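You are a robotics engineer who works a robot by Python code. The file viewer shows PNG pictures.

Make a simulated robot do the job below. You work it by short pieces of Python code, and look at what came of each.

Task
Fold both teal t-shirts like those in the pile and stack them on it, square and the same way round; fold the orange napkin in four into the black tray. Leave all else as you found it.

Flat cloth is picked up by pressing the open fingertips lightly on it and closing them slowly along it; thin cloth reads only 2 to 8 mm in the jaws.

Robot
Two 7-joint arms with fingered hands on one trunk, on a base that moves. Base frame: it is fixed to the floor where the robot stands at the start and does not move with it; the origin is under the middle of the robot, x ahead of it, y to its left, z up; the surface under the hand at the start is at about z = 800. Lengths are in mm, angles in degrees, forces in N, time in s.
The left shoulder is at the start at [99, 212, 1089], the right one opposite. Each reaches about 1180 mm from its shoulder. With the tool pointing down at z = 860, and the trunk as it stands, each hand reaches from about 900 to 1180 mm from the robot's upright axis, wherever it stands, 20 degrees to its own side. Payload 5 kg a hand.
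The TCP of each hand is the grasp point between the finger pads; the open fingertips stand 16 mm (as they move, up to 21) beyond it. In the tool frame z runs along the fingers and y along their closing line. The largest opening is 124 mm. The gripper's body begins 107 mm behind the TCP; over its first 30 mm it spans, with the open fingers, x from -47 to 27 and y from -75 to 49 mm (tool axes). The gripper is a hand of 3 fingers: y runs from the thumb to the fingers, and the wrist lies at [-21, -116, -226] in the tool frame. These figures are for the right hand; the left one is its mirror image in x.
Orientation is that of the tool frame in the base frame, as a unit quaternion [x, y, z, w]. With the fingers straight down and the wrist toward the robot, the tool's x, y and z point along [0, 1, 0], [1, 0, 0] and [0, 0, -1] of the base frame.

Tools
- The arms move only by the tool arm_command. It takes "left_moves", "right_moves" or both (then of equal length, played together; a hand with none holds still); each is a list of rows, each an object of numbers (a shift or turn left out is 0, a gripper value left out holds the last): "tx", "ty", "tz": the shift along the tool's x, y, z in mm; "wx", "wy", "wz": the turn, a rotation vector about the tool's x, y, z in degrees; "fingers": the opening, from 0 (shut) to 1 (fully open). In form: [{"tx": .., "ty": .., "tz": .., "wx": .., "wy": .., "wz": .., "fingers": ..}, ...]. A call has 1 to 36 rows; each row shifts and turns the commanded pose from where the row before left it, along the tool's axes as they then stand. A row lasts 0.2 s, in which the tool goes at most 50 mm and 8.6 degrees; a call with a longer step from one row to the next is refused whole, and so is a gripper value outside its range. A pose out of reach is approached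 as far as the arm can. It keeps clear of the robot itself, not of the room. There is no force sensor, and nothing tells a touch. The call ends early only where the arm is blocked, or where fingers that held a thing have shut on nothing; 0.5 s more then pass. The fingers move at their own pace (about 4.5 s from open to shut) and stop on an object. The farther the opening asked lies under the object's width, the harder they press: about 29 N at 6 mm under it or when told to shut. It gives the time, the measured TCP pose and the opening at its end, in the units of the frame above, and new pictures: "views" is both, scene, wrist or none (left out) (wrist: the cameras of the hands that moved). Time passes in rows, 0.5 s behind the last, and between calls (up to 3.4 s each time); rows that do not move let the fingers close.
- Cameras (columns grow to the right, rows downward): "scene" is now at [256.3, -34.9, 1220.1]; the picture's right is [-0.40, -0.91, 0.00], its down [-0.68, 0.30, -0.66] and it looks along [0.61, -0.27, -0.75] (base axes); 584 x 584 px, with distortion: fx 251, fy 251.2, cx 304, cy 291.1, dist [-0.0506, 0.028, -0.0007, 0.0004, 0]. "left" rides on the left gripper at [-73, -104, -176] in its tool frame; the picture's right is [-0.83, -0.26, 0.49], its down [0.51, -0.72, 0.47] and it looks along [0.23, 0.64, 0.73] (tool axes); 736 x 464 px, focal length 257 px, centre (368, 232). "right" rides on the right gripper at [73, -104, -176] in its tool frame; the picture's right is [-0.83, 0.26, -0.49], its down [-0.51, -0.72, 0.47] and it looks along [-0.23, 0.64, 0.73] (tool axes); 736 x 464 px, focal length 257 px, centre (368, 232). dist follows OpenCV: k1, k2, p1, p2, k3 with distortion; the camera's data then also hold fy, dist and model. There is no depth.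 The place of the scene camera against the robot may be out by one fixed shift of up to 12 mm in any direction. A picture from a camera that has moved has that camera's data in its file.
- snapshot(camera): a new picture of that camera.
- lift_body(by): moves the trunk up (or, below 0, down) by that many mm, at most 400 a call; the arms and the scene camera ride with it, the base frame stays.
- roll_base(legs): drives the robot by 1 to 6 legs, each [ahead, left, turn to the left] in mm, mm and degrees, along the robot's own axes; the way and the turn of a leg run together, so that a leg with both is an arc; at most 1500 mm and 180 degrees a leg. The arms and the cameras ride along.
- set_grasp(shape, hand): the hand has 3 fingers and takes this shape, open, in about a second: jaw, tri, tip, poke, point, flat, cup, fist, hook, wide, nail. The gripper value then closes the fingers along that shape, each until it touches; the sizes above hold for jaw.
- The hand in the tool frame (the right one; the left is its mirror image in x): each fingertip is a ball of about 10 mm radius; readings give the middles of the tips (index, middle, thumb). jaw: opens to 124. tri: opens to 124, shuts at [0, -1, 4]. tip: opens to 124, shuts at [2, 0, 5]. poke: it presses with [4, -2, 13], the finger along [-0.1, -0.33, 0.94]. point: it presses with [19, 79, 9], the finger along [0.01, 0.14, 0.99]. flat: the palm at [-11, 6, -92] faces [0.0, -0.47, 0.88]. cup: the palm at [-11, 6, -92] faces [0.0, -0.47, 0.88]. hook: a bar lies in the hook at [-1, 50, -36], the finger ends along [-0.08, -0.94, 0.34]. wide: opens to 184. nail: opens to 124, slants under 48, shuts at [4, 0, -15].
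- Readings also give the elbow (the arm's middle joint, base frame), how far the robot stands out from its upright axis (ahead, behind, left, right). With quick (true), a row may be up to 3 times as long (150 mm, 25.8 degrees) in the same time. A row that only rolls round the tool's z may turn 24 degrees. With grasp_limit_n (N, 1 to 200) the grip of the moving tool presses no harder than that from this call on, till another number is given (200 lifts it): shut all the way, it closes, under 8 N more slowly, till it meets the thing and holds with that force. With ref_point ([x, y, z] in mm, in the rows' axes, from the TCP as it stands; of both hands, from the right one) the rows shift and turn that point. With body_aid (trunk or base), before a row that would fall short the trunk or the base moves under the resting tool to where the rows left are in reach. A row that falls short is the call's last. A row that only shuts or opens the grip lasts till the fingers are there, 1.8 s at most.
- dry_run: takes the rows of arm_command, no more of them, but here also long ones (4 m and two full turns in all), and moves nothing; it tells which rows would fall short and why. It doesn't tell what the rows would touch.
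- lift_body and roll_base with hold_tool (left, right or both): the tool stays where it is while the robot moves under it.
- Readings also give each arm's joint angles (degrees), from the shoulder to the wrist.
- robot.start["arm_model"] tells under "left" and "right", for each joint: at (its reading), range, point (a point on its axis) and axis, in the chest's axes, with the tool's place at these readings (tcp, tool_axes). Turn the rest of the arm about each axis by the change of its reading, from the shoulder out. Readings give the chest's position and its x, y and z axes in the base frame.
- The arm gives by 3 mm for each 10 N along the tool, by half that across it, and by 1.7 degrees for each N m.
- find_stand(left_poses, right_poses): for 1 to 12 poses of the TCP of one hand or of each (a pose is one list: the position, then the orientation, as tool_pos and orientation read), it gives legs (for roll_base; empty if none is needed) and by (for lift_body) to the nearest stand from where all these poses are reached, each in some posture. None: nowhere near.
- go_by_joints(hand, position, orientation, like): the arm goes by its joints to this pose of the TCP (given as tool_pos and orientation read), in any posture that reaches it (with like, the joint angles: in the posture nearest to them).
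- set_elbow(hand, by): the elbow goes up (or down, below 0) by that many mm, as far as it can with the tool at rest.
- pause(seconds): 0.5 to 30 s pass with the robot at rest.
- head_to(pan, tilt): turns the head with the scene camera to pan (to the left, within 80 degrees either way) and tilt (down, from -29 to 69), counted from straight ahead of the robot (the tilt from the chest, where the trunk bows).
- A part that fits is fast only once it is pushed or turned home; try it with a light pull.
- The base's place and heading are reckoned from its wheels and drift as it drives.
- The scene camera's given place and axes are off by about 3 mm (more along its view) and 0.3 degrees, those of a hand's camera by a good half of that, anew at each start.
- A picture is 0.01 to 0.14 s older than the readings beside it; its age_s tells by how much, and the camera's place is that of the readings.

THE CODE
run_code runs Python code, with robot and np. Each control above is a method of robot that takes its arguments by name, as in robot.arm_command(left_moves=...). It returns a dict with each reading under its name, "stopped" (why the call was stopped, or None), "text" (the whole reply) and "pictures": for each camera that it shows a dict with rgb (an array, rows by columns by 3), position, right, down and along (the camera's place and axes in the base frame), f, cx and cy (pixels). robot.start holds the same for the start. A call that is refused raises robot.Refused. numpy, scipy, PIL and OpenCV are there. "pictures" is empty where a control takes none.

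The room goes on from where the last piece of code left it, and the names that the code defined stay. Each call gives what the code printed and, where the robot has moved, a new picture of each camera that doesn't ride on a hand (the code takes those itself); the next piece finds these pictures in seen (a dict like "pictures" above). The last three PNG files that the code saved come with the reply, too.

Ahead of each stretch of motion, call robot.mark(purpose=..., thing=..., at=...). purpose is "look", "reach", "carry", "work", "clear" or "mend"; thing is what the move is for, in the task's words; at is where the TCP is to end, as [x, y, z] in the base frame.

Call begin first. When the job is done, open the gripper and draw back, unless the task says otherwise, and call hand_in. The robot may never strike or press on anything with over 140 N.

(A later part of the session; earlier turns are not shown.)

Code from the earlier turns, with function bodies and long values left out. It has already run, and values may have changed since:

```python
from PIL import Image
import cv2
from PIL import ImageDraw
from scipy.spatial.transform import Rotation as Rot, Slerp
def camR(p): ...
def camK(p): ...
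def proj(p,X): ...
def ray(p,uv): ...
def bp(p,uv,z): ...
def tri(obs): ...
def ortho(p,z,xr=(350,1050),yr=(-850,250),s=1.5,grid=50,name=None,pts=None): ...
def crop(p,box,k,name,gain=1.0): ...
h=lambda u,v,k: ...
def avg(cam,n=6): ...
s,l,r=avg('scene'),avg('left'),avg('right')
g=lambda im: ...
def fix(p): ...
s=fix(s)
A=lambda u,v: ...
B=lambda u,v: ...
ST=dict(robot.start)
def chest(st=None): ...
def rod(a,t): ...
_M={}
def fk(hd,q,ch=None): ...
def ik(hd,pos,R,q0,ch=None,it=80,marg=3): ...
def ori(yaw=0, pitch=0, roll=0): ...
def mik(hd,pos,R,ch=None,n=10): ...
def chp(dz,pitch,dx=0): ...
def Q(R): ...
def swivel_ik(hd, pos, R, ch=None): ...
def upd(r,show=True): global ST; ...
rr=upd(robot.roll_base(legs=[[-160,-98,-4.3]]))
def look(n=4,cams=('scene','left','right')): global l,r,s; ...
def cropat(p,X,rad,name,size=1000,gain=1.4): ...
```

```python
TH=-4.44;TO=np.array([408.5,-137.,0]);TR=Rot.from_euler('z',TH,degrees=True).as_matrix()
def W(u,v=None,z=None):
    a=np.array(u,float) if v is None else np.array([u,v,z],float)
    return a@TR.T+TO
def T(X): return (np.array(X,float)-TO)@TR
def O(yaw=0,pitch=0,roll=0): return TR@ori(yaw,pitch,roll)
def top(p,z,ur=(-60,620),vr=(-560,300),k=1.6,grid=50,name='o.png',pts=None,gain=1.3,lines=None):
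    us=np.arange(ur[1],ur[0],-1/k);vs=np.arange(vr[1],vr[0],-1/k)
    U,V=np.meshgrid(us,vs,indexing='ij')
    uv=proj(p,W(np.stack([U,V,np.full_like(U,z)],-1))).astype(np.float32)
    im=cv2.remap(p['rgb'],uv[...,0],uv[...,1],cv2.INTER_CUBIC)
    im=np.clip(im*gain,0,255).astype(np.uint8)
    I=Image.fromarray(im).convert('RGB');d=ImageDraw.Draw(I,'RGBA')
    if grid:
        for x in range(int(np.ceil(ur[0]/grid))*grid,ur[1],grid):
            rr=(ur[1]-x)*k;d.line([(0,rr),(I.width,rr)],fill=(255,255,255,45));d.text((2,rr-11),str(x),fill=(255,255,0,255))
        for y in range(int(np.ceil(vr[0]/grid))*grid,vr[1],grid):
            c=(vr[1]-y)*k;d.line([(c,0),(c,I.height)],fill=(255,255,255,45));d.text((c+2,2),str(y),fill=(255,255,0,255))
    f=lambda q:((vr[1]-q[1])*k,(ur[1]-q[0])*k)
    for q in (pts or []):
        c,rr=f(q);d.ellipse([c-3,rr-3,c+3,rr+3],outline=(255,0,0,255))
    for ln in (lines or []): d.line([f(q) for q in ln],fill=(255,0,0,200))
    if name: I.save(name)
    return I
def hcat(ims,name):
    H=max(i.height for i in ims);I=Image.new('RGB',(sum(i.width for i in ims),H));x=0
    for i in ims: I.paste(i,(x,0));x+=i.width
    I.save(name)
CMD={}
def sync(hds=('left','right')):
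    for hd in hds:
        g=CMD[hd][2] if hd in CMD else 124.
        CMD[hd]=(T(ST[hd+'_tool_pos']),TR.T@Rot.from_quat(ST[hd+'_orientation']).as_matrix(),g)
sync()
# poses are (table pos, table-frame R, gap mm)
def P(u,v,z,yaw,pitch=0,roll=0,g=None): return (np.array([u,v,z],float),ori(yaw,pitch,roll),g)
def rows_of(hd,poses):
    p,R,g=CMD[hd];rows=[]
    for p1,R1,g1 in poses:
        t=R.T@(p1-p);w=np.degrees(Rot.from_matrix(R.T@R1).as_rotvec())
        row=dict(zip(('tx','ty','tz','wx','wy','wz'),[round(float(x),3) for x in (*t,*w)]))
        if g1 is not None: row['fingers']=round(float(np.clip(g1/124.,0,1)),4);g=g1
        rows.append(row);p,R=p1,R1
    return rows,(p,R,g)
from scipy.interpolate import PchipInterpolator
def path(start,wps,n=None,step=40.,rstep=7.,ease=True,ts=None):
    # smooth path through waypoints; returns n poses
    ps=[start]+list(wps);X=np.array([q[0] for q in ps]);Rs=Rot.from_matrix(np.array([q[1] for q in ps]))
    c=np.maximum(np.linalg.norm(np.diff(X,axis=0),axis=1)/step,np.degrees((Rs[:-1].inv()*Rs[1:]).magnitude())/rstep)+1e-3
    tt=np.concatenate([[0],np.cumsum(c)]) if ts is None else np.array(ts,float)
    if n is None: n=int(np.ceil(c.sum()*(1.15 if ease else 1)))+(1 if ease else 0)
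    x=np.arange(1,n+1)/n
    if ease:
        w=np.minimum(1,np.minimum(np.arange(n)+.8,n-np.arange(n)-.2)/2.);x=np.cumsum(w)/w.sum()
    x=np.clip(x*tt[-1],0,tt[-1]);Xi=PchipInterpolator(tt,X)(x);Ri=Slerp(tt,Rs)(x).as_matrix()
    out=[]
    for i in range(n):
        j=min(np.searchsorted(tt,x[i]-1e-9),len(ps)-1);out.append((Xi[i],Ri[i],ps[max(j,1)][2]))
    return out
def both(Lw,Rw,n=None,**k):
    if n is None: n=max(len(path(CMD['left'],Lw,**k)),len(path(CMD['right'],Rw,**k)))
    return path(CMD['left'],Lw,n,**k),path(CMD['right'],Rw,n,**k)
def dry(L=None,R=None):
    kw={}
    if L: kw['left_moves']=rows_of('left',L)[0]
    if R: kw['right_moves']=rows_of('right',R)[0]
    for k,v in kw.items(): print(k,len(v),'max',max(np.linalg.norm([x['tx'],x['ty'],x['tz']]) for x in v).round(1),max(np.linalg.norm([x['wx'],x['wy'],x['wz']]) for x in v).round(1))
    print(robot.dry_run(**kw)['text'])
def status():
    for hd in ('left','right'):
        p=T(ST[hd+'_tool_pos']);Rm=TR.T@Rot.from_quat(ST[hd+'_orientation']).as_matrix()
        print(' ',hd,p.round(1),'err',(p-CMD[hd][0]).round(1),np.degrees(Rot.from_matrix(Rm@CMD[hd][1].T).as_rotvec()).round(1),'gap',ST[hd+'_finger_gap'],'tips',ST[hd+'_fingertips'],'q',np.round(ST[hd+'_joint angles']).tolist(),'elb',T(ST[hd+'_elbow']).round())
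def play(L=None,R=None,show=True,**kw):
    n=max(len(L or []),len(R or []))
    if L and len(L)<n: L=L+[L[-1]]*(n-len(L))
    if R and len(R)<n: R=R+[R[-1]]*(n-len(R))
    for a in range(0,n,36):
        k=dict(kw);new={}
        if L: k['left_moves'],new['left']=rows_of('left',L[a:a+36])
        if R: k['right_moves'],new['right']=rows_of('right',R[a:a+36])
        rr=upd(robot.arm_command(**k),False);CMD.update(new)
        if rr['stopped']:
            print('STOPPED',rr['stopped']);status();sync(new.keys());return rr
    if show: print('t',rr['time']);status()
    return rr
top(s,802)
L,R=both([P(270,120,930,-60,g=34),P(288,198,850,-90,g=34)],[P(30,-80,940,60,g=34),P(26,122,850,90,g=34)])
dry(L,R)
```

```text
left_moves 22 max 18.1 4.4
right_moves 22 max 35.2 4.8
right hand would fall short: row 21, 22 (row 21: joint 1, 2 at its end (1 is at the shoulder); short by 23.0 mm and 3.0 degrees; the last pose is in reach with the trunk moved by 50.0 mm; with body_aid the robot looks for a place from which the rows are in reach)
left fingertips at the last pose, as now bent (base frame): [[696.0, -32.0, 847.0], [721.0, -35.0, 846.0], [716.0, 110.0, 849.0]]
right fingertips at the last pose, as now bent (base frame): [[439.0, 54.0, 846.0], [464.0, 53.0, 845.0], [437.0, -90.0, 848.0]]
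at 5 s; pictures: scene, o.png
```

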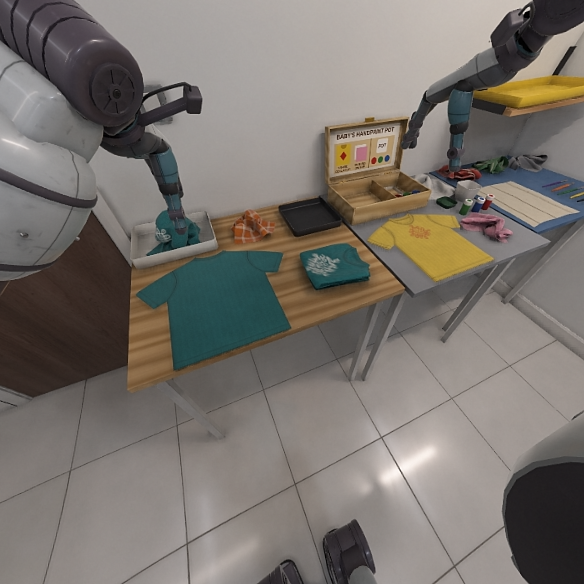

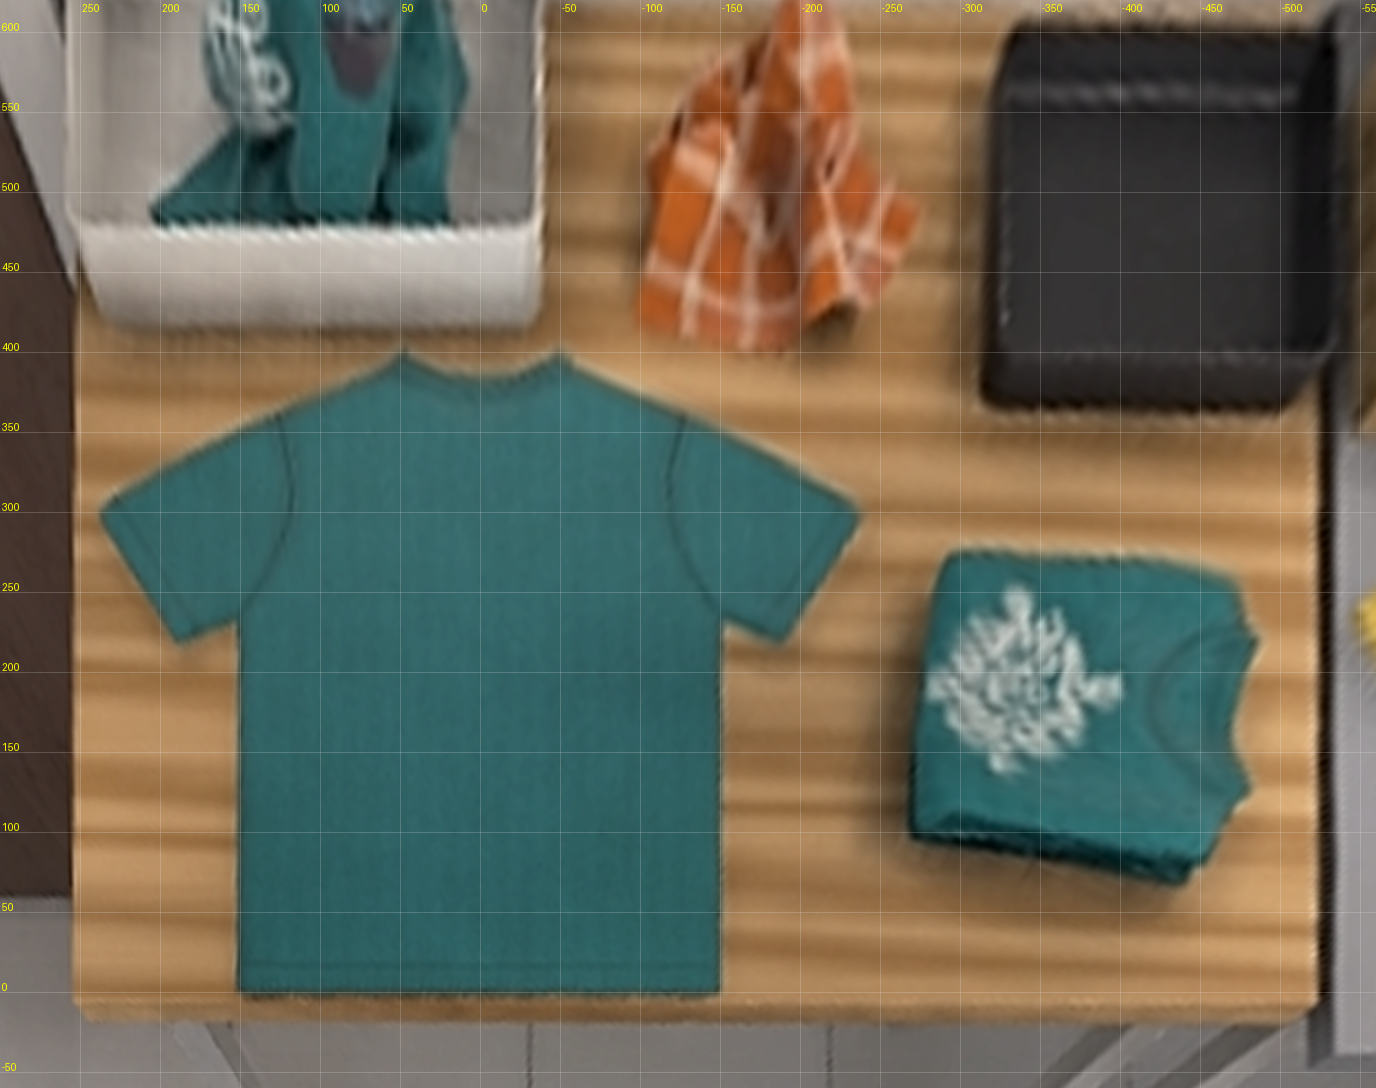

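```python
def manifold(hd,pose,q0=None,stepdeg=10):
    pos=W(pose[0]);R=TR@pose[1];rg=_M[hd][5]
    m,q=swivel_ik(hd,pos,R)
    if q is None: print('no ik');return []
    out=[q]
    for sg in (1,-1):
        qq=q.copy();prev=None;lst=[]
        for i in range(40):
            p,Rc,Pp,Ax=fk(hd,qq);J=np.concatenate([np.cross(Ax,p-Pp).T,300*Ax.T]);nv=np.linalg.svd(J)[2][-1]
            nv=nv*sg*np.sign(nv[2]) if prev is None else nv*np.sign(nv@prev);prev=nv
            qn=qq+nv*stepdeg
            if (qn<rg[:,0]).any() or (qn>rg[:,1]).any():break
            qq,ok=ik(hd,pos,R,qn,marg=0)
            if not ok:break
            lst.append(qq)
        out=out+lst if sg==1 else lst[::-1]+out
    return out
def showm(hd,pose,every=3):
    rg=_M[hd][5]
    for q in manifold(hd,pose)[::every]:
        print('   ',q.round().astype(int).tolist(),'m',int(min((q-rg[:,0]).min(),(rg[:,1]-q).min())),'elb',T(fk(hd,q)[2][3]).round())
print('R hem');showm('right',P(26,122,818,90))
print('R sleeve');showm('right',P(288,198,818,90))
print('L hem');showm('left',P(26,122,818,-90))
print('L sleeve');showm('left',P(288,198,818,-90))
L,R=both([P(60,100,930,-60,g=34),P(26,122,850,-90,g=34),P(26,122,818,-90,g=34)],[P(260,-50,960,60,g=34),P(288,198,850,90,g=34),P(288,198,818,90,g=34)])
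dry(L,R)
```

```text
R hem
    [138, 11, -141, 105, 158, -8, -63] m 5 elb [ -42. -278. 1371.]
    [136, 13, -138, 105, 136, -10, -44] m 9 elb [ -40. -297. 1354.]
    [131, 17, -131, 105, 114, -15, -26] m 15 elb [ -39. -330. 1319.]
    [121, 24, -118, 105, 97, -27, -17] m 28 elb [ -46. -378. 1244.]
    [107, 29, -100, 105, 86, -42, -16] m 38 elb [ -68. -409. 1144.]
    [91, 29, -81, 105, 78, -56, -19] m 38 elb [-103. -411. 1043.]
    [76, 24, -62, 105, 69, -71, -24] m 38 elb [-148. -380.  948.]
    [63, 15, -45, 105, 60, -86, -31] m 29 elb [-203. -314.  868.]
    [54, 3, -31, 105, 48, -99, -41] m 15 elb [-259. -220.  816.]
    [47, -11, -18, 105, 33, -110, -54] m 5 elb [-307. -111.  804.]
R sleeve
    [118, -3, -128, 45, 159, -46, -73] m 4 elb [ -20. -159. 1216.]
    [113, 0, -112, 45, 137, -50, -65] m 23 elb [ -21. -181. 1178.]
    [106, 2, -93, 45, 116, -56, -59] m 24 elb [ -28. -191. 1132.]
    [98, 1, -74, 45, 96, -64, -56] m 24 elb [ -41. -186. 1084.]
    [92, -2, -54, 45, 77, -72, -57] m 20 elb [ -59. -163. 1041.]
    [86, -8, -35, 45, 57, -80, -60] m 15 elb [ -81. -125. 1010.]
    [83, -15, -15, 45, 38, -86, -66] m 7 elb [-101.  -78.  996.]
    [82, -23, 5, 45, 19, -90, -74] m 0 elb [-118.  -28. 1002.]
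L hem
    [140, 40, -146, 112, 146, -21, -74] m 1 elb [-135.  504. 1347.]
    [133, 46, -135, 112, 126, -27, -59] m 12 elb [-154.  540. 1298.]
    [120, 52, -118, 112, 111, -36, -49] m 29 elb [-179.  570. 1230.]
    [104, 55, -97, 112, 101, -46, -44] m 32 elb [-204.  584. 1158.]
    [88, 55, -76, 112, 94, -57, -42] m 32 elb [-229.  582. 1086.]
    [72, 50, -55, 112, 87, -68, -42] m 32 elb [-255.  560. 1009.]
    [58, 41, -36, 112, 79, -82, -44] m 32 elb [-282.  510.  925.]
    [50, 28, -19, 112, 69, -98, -49] m 17 elb [-304.  422.  847.]
    [46, 12, -6, 112, 57, -113, -57] m 2 elb [-316.  308.  799.]
L sleeve
    [124, 29, -135, 60, 164, -54, -95] m 0 elb [ -65.  419. 1257.]
    [117, 33, -116, 60, 144, -57, -86] m 19 elb [ -79.  447. 1210.]
    [107, 35, -96, 60, 126, -64, -79] m 37 elb [ -94.  460. 1155.]
    [97, 35, -75, 60, 110, -71, -74] m 43 elb [-107.  456. 1098.]
    [88, 31, -54, 60, 94, -81, -72] m 34 elb [-117.  433. 1041.]
    [81, 24, -33, 60, 77, -91, -73] m 24 elb [-124.  391.  990.]
    [77, 15, -14, 60, 59, -100, -77] m 14 elb [-124.  331.  955.]
    [76, 6, 4, 60, 40, -108, -84] m 6 elb [-119.  263.  942.]
    [78, -3, 21, 60, 20, -113, -93] m 1 elb [-108.  198.  952.]
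left_moves 26 max 19.9 3.9
right_moves 26 max 43.7 3.8
right hand would fall short: row 18, 19, 20, 21, 22, 23, 24, 25 (row 18: joint 1, 2 at its end (1 is at the shoulder); short by 20.0 mm and 2.0 degrees; another posture of the arm reaches the last pose; with body_aid the robot looks for a place from which the rows are in reach)
left fingertips at the last pose, as now bent (base frame): [[429.0, -87.0, 814.0], [454.0, -90.0, 813.0], [449.0, 55.0, 816.0]]
right fingertips at the last pose, as now bent (base frame): [[706.0, 109.0, 814.0], [731.0, 108.0, 813.0], [704.0, -34.0, 816.0]]
at 5 s; pictures: scene
```

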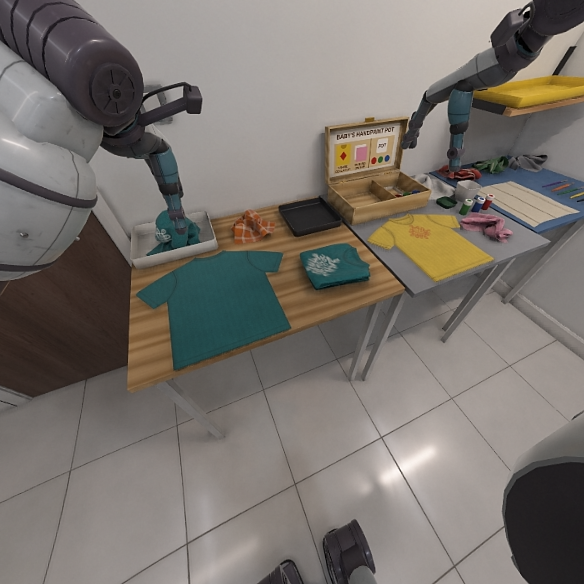

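```python
def gbj(hd,pose,like):
    rr=upd(robot.go_by_joints(hand=hd,position=W(pose[0]).round(1).tolist(),orientation=Q(TR@pose[1]),like=[float(x) for x in like]),False)
    CMD[hd]=(pose[0],pose[1],CMD[hd][2]);print('t',rr['time'],rr['stopped']);status();return rr
tgt=P(26,90,910,90)
q,ok=ik('right',W(tgt[0]),TR@tgt[1],[100,29,-92,105,83,-48,-17]);print(q.round(),ok)
for a in np.linspace(0,1,6):
    p,Rm,Pp,_=fk('right',np.array(ST['right_joint angles'])*(1-a)+q*a);print(T(p).round(),T(Pp[3]).round())
robot.mark(purpose='reach',thing='left sleeve of the flat teal t-shirt',at=W(288,198,850).round().tolist())
play(L=path(CMD['left'],[P(270,150,930,-65,g=34),P(288,198,850,-90,g=34)]))
robot.mark(purpose='reach',thing='left hem corner of the flat teal t-shirt',at=W(26,122,850).round().tolist())
gbj('right',tgt,q)
play(R=path(CMD['right'],[P(26,122,850,90,g=34)],n=8))
look()
hcat([Image.fromarray(l['rgb']),Image.fromarray(r['rgb'])],'a.png')
hcat([top(l,802,(150,400),(50,300),3,25,None),top(r,802,(-50,200),(0,250),3,25,None)],'b.png')
```

```text
[106.  34. -88. 111.  89. -53. -16.] True
[  74. -527. 1164.] [-463. -679. 1339.]
[  70. -497. 1053.] [-456. -690. 1224.]
[  92. -375.  969.] [-393. -669. 1128.]
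[ 104. -202.  933.] [-292. -617. 1078.]
[ 79. -30. 925.] [-180. -541. 1086.]
[ 26.  90. 910.] [ -87. -448. 1150.]
t 8.2
  left [287.9 197.4 850.2] err [-0.1 -0.6  0.2] [-0.   0.1 -0.1] gap 33.3 tips [[-7.5, 26.2, 4.4], [16.7, 26.3, 4.8], [-0.6, -26.7, 4.6]] q [87.0, 29.0, -46.0, 61.0, 88.0, -86.0, -70.0] elb [-117.  424. 1033.]
  right [  73.6 -527.9 1164. ] err [-0.5 -0.3  0.3] [-0.1 -0.1 -0. ] gap 123.7 tips [[9.1, 71.1, 4.2], [-14.9, 71.8, 5.3], [0.4, -71.6, 2.6]] q [29.0, 102.0, 9.0, 110.0, 90.0, -61.0, 25.0] elb [-463. -679. 1339.]
t 13.4 None
  left [287.9 197.2 850.7] err [-0.1 -0.8  0.7] [0.1 0.1 0.1] gap 33.3 tips [[-7.5, 26.2, 4.4], [16.7, 26.3, 4.8], [-0.6, -26.7, 4.6]] q [87.0, 30.0, -48.0, 61.0, 89.0, -85.0, -70.0] elb [-117.  427. 1037.]
  right [ 26.1  90.5 909.8] err [ 0.1  0.5 -0.2] [ 0.  -0.2 -0.3] gap 123.7 tips [[9.1, 71.1, 4.2], [-14.9, 71.8, 5.3], [0.4, -71.6, 2.6]] q [106.0, 34.0, -88.0, 111.0, 88.0, -54.0, -16.0] elb [ -88. -447. 1147.]
t 15.4
  left [287.7 197.  850.9] err [-0.3 -1.   0.9] [0.1 0.1 0.1] gap 33.3 tips [[-7.5, 26.2, 4.4], [16.7, 26.3, 4.8], [-0.6, -26.7, 4.6]] q [87.0, 30.0, -48.0, 61.0, 89.0, -85.0, -70.0] elb [-117.  427. 1036.]
  right [ 26.  121.8 850.5] err [-0.  -0.2  0.5] [ 0.  -0.1 -0.3] gap 35.1 tips [[8.1, 24.3, 4.5], [-15.4, 25.5, 4.7], [0.9, -27.0, 2.9]] q [102.0, 30.0, -90.0, 107.0, 84.0, -50.0, -15.0] elb [ -79. -417. 1114.]
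at 15 s; pictures: scene, a.png, b.png
```

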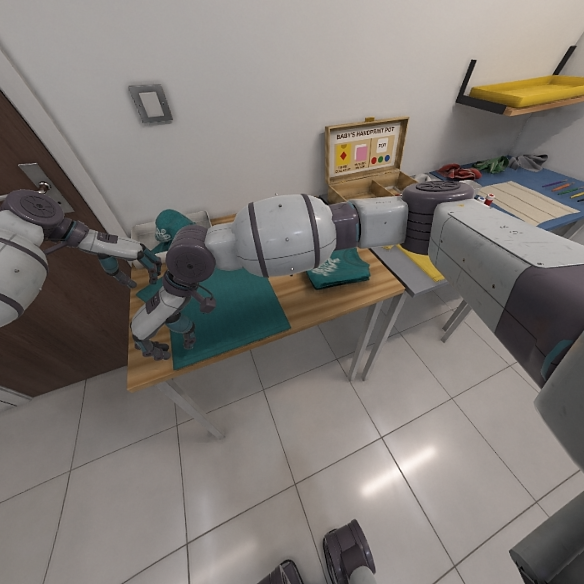

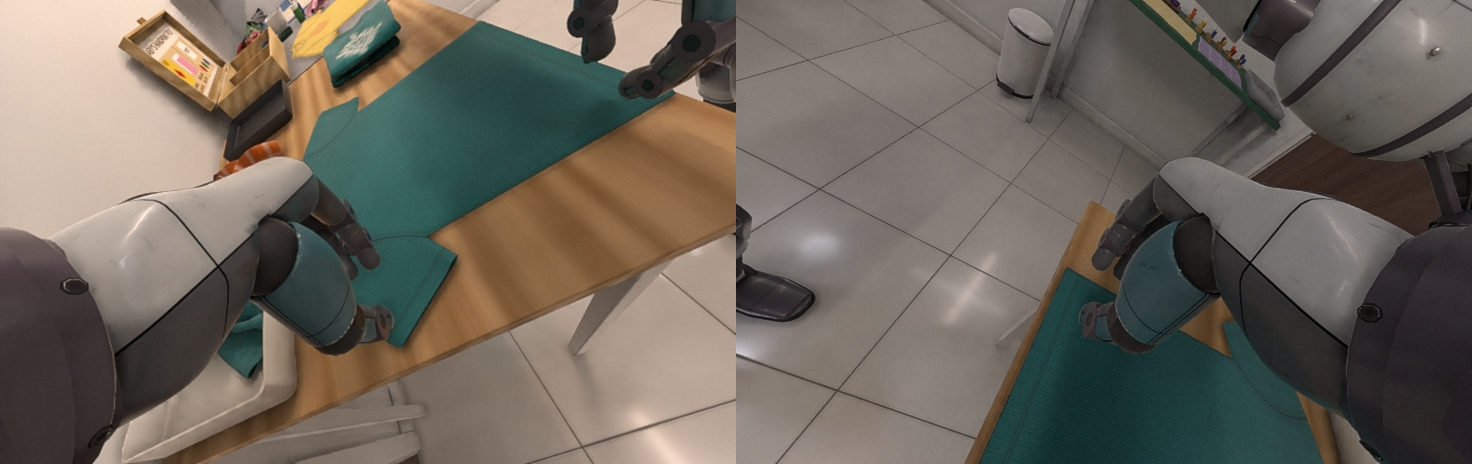

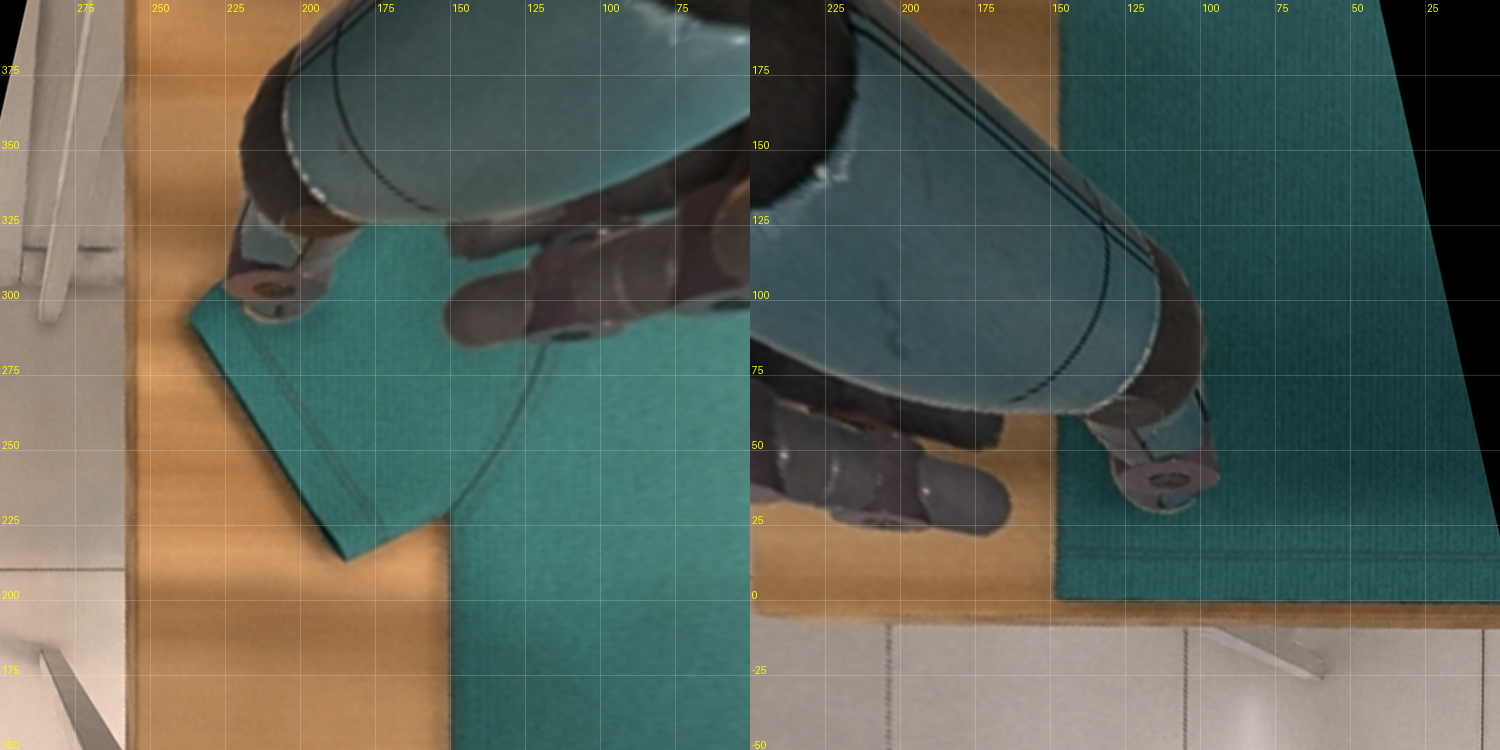

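```python
robot.mark(purpose='reach',thing='left sleeve and left hem corner of the flat teal t-shirt',at=W(287,201,816).round().tolist())
L=[P(287,200,838,-90),P(287,201,827,-90),P(287,201,821,-90),P(287,201,817,-90),P(287,201,816,-90)]
R=[P(25,121,838,90),P(24,120,827,90),P(24,120,821,90),P(24,120,817,90),P(24,120,816,90)]
play(L,R)
def hands(name='a.png',box=(270,170,490,390),k=3.5,gain=1.4,n=3):
    look(n,('left','right'));ims=[]
    for p,b in ((l,box),(r,(736-box[2],box[1],736-box[0],box[3]))):
        I=Image.fromarray(np.clip(p['rgb']*(gain if p is l else gain*1.25),0,255).astype(np.uint8)).crop(b);ims.append(I.resize((int(I.width*k),int(I.height*k)),Image.LANCZOS))
    hcat(ims,name)
hands()
```

```text
t 17.7
  left [286.5 200.4 817.3] err [-0.5 -0.6  1.3] [0.2 0.1 0.1] gap 34.6 tips [[-7.6, 26.4, 5.3], [16.7, 26.3, 4.8], [0.7, -28.1, 3.7]] q [86.0, 29.0, -48.0, 59.0, 88.0, -84.0, -72.0] elb [-121.  423. 1024.]
  right [ 23.7 119.9 819.6] err [-0.3 -0.1  3.6] [-0.3 -0.2 -0.1] gap 33.8 tips [[7.9, 27.3, 5.3], [-14.7, 26.7, 5.0], [-0.1, -28.1, 4.3]] q [100.0, 29.0, -91.0, 106.0, 82.0, -49.0, -16.0] elb [ -83. -416. 1097.]
at 18 s; pictures: scene, a.png
```

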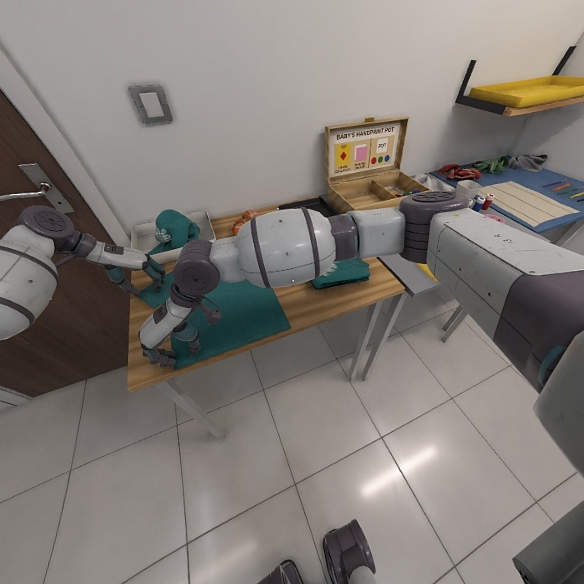

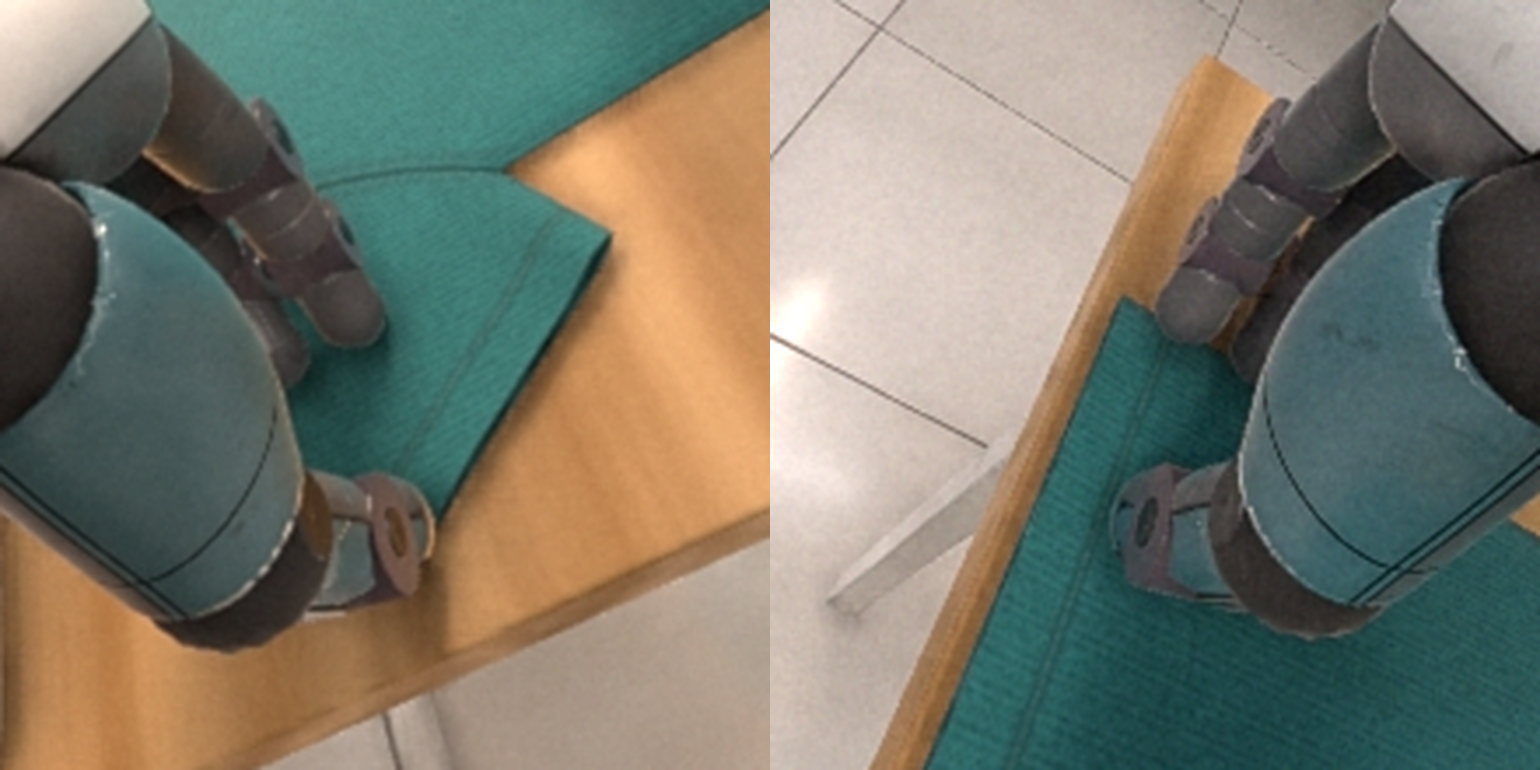

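```python
robot.mark(purpose='work',thing='pinch the left side of the flat teal t-shirt',at=W(287,186,830).round().tolist())
gs=[34,29,24,19,14,9,4,0,0]
L=[P(287,201-(34-max(g,6))/2,814.5,-90,g=g) for g in gs]
R=[P(24,120-(34-max(g,6))/2,817,90,g=g) for g in gs]
play(L,R);hands('a.png')
play([P(287,186,820,-90),P(287,185,828,-90),P(287,184,838,-90)],[P(24,106,821,90),P(24,105,825,90),P(24,104,830,90)]);hands('b.png')
```

```text
t 20.3
  left [286.6 186.1 816.5] err [-0.4 -0.9  2. ] [-0.   0.1 -0. ] gap 5.3 tips [[-9.1, 12.9, 4.4], [15.7, 6.0, 1.8], [-2.1, -4.1, 0.6]] q [86.0, 28.0, -48.0, 60.0, 88.0, -83.0, -72.0] elb [-118.  416. 1021.]
  right [ 24.  106.5 819.1] err [0.  0.5 2.1] [ 0.1 -0.2 -0.3] gap 6.1 tips [[9.7, 11.8, 3.7], [-14.7, 10.4, 2.8], [1.6, -4.5, 1.1]] q [100.0, 31.0, -92.0, 107.0, 83.0, -48.0, -18.0] elb [ -90. -428. 1100.]
t 21.5
  left [287.  184.7 838.1] err [-0.   0.7  0.1] [0.2 0.1 0.1] gap 1.2 tips [[-9.0, 14.0, 5.7], [14.4, 3.5, 1.2], [-1.9, -2.9, 0.9]] q [86.0, 29.0, -47.0, 61.0, 88.0, -85.0, -70.0] elb [-116.  419. 1028.]
  right [ 23.5 104.  830. ] err [-0.5  0.   0. ] [ 0.  -0.1 -0.3] gap 3.7 tips [[11.2, 9.6, 3.7], [-16.1, 9.4, 2.9], [-0.2, -4.5, 1.0]] q [100.0, 32.0, -91.0, 107.0, 83.0, -49.0, -17.0] elb [ -89. -431. 1105.]
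at 22 s; pictures: scene, a.png, b.png
```

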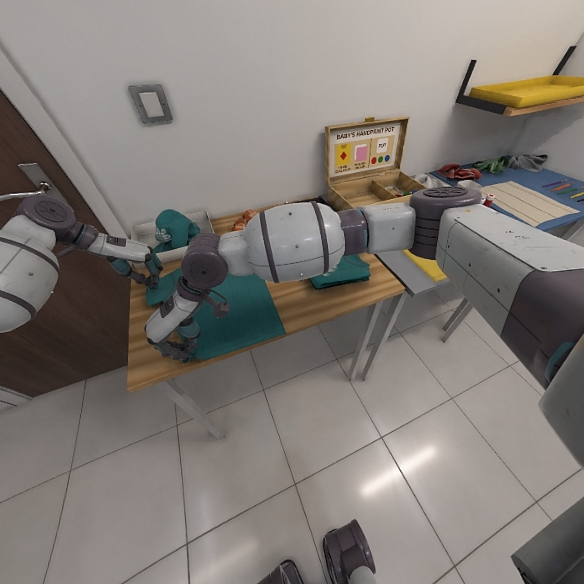

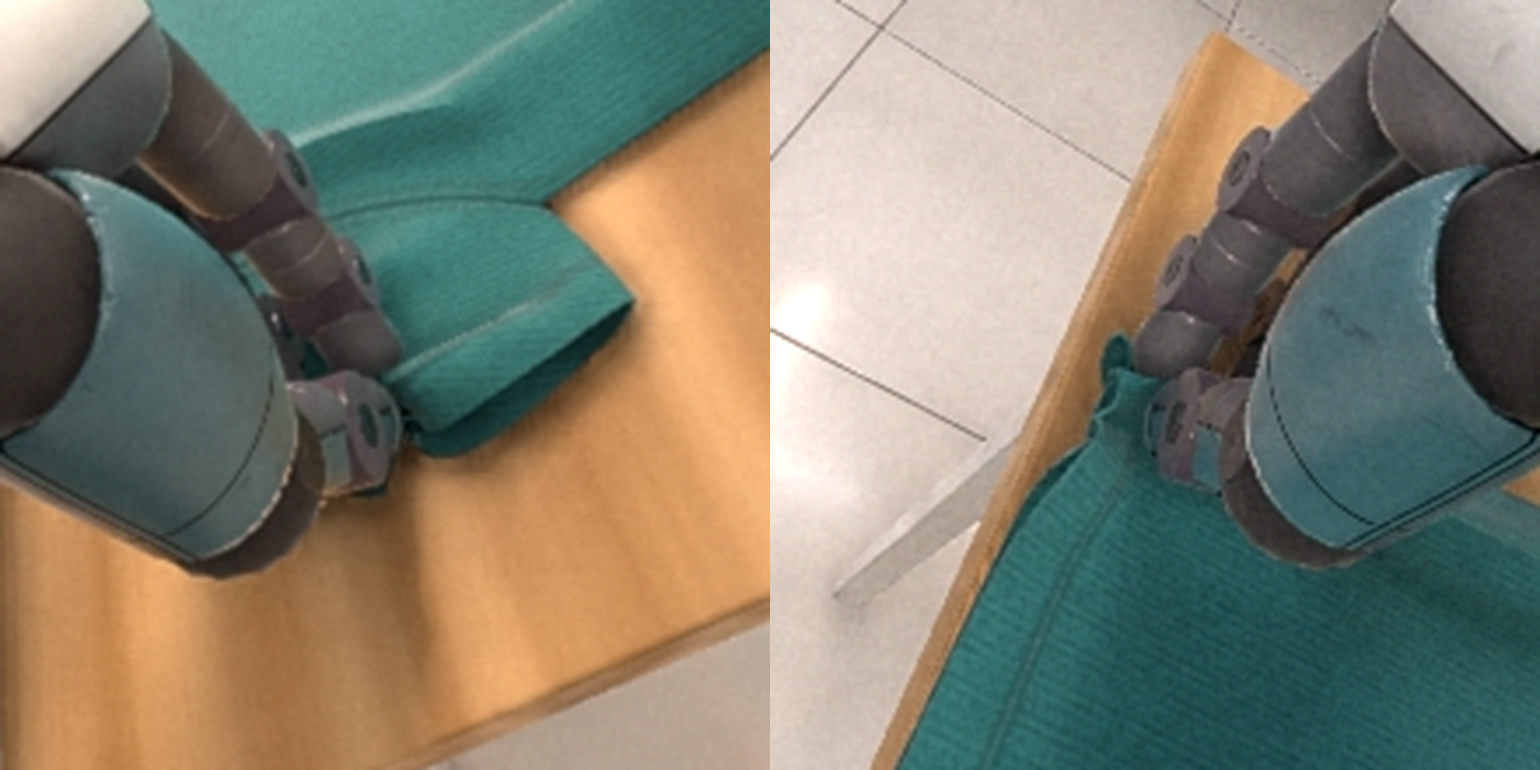

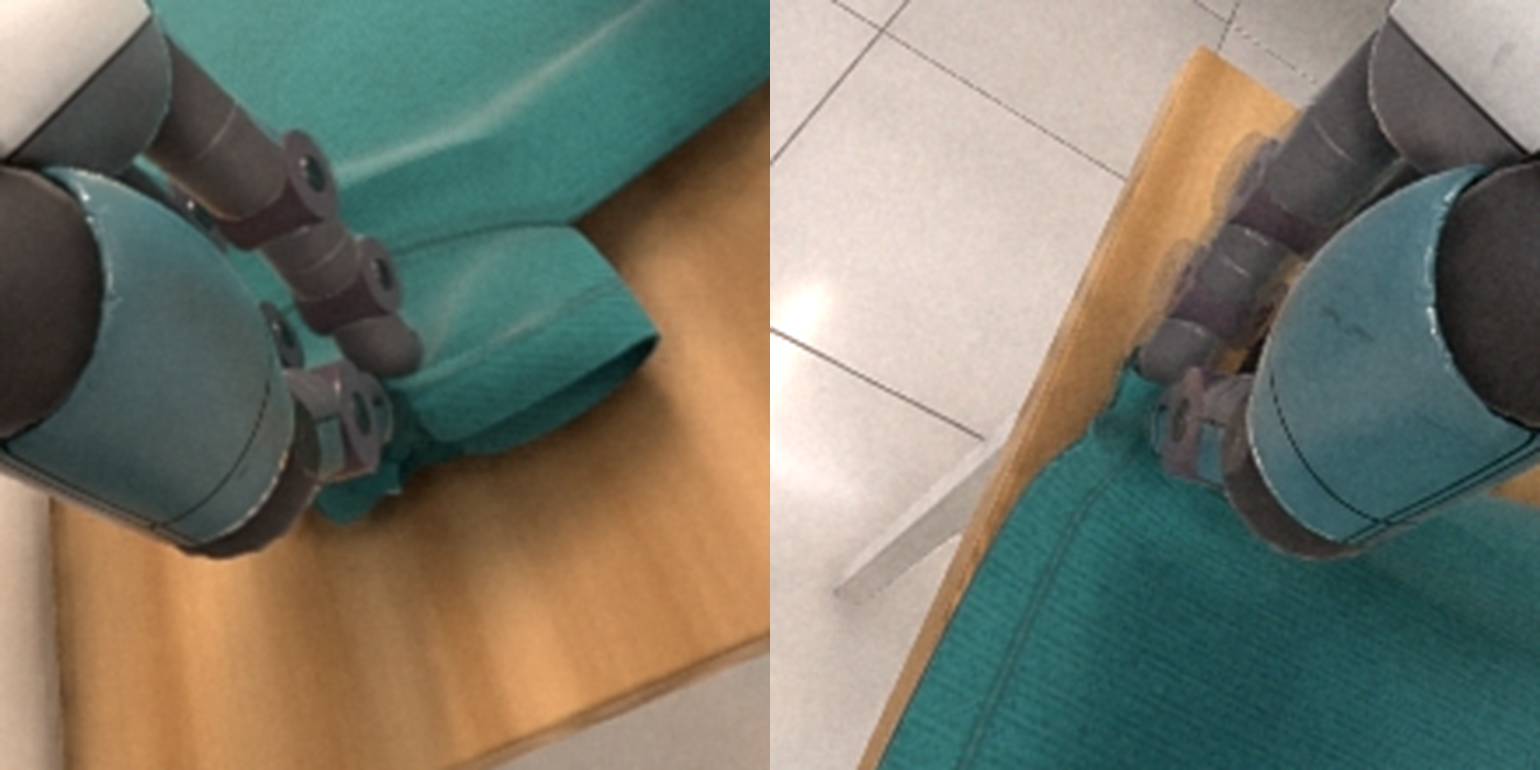

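```python
look()
hcat([top(p,802,(-60,440),(-280,280),1.3,50,None) for p in (s,l)],'a.png')
hcat([Image.fromarray(l['rgb']),Image.fromarray(r['rgb'])],'b.png')
top(r,802,(-60,200),(-100,280),3,25,'c.png',gain=1.8);
```

```text
at 27 s; pictures: a.png, b.png, c.png
```

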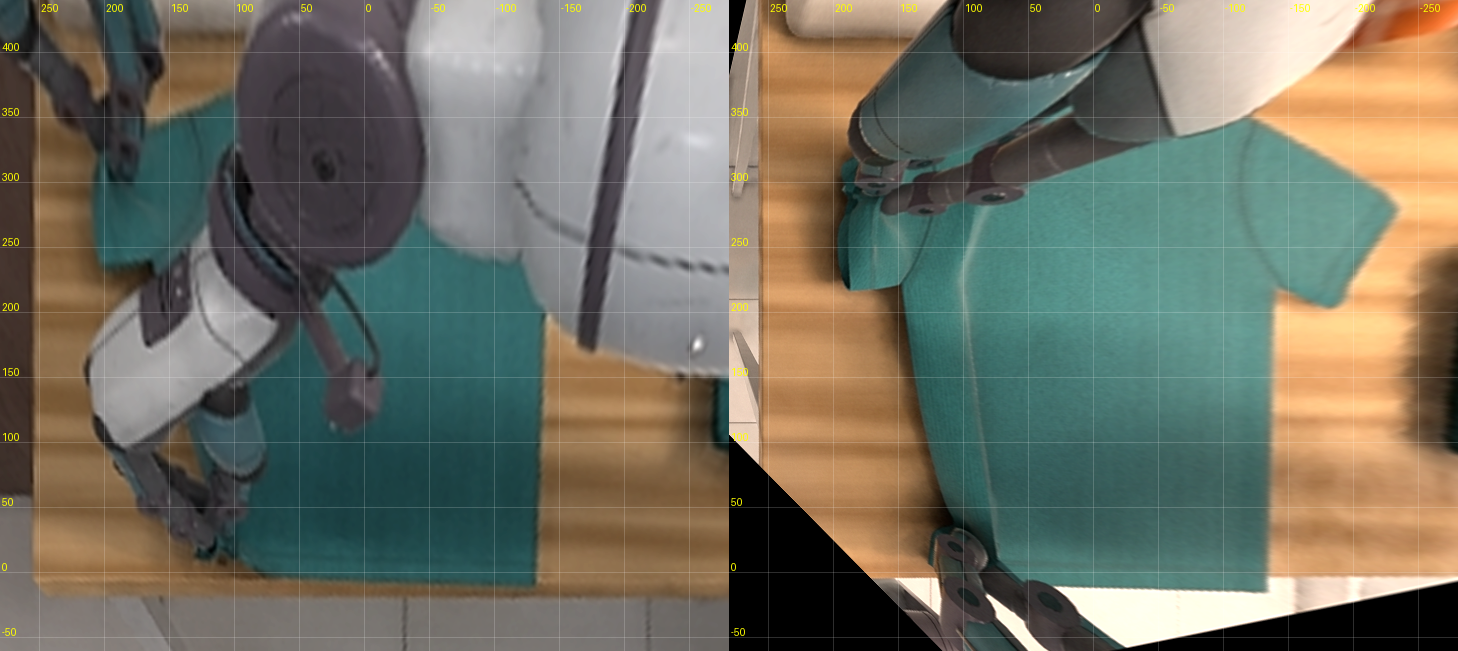

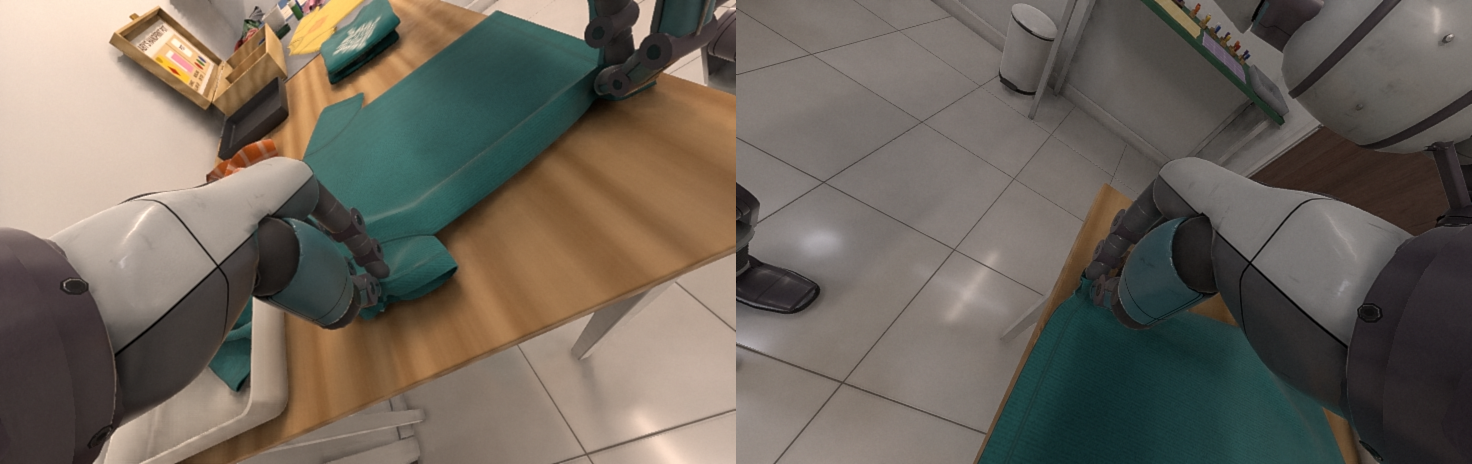

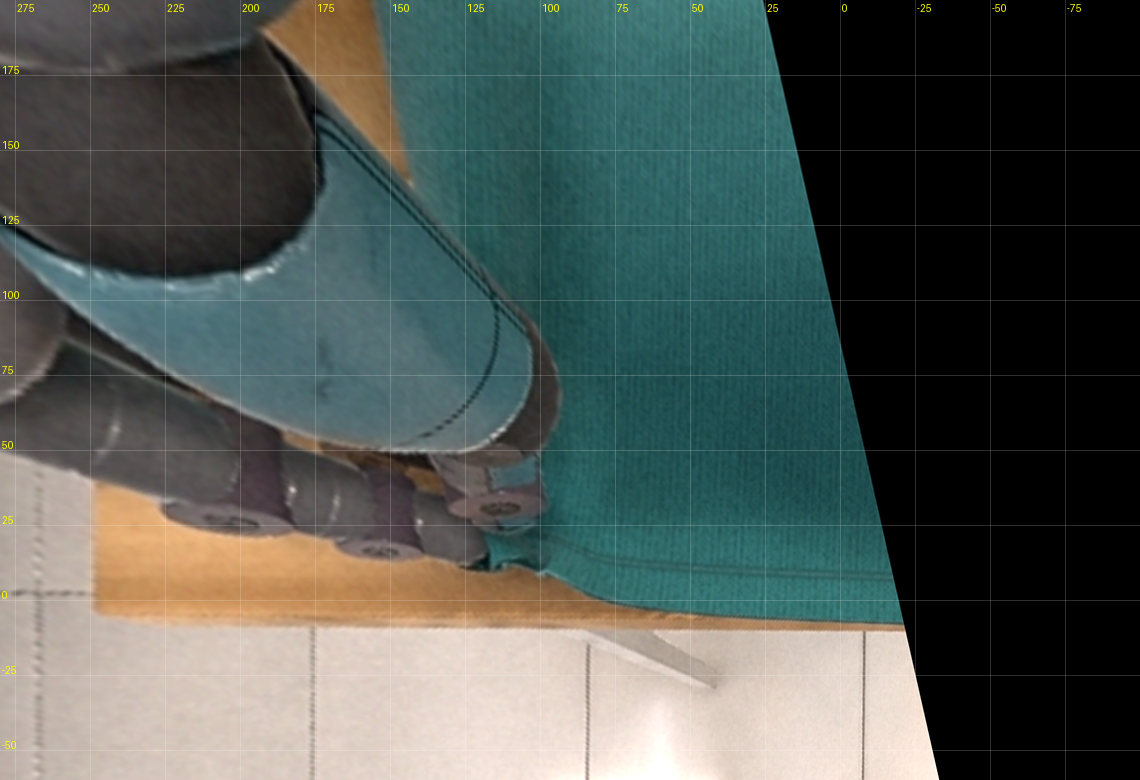

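```python
robot.mark(purpose='work',thing='fold the left side of the flat teal t-shirt in',at=W(284,-18,830).round().tolist())
n=16;L=[];R=[]
a0=np.arcsin(26/88)
for i in range(1,n+1):
    x=i/n;x=0.5*x+0.5*(3*x*x-2*x**3)
    a=a0+(np.pi-0.22-a0)*x
    rad=101+7*x
    L.append(P(287-4*x,87+rad*np.cos(a),812+88*np.sin(a),-90,-35*x))
    R.append(P(24-3*x,104-36*x,830+9*np.sin(np.pi*x)-1*x,90,35*x))
print(L[0][0],L[-1][0],R[-1][0]);dry(L,R)
play(L,R)
look(2)
hcat([Image.fromarray(l['rgb']),Image.fromarray(r['rgb'])],'b.png')
hcat([top(p,805,(-60,440),(-280,280),1.3,50,None) for p in (s,l)],'a.png')
```

```text
[286.85253906 180.39917942 845.99136556] [283.         -18.39692453 831.20420683] [ 21.  68. 829.]
left_moves 16 max 21.4 2.7
right_moves 16 max 2.9 2.7
every row is in reach
left fingertips at the last pose, as now bent (base frame): [[675.0, -183.0, 822.0], [704.0, -180.0, 830.0], [689.0, -177.0, 833.0]]
right fingertips at the last pose, as now bent (base frame): [[427.0, -59.0, 831.0], [452.0, -62.0, 832.0], [435.0, -74.0, 826.0]]
t 31.4
  left [282.8 -19.1 831.4] err [-0.2 -0.7  0.2] [ 0.1 -0.1 -0.1] gap 0.0 tips [[-11.4, 11.3, 5.2], [15.1, 3.1, 1.6], [0.7, 0.2, -0.2]] q [97.0, 5.0, -68.0, 52.0, 63.0, -91.0, -47.0] elb [ -43.  221. 1081.]
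  right [ 21.2  67.8 829.2] err [ 0.2 -0.2  0.2] [-0.  -0.2  0.1] gap 1.2 tips [[8.4, 9.9, 3.2], [-16.3, 9.8, 3.9], [-0.2, -4.5, 1.0]] q [74.0, 43.0, -69.0, 106.0, 119.0, -35.0, -67.0] elb [-218. -513.  985.]
at 32 s; pictures: scene, b.png, a.png
```

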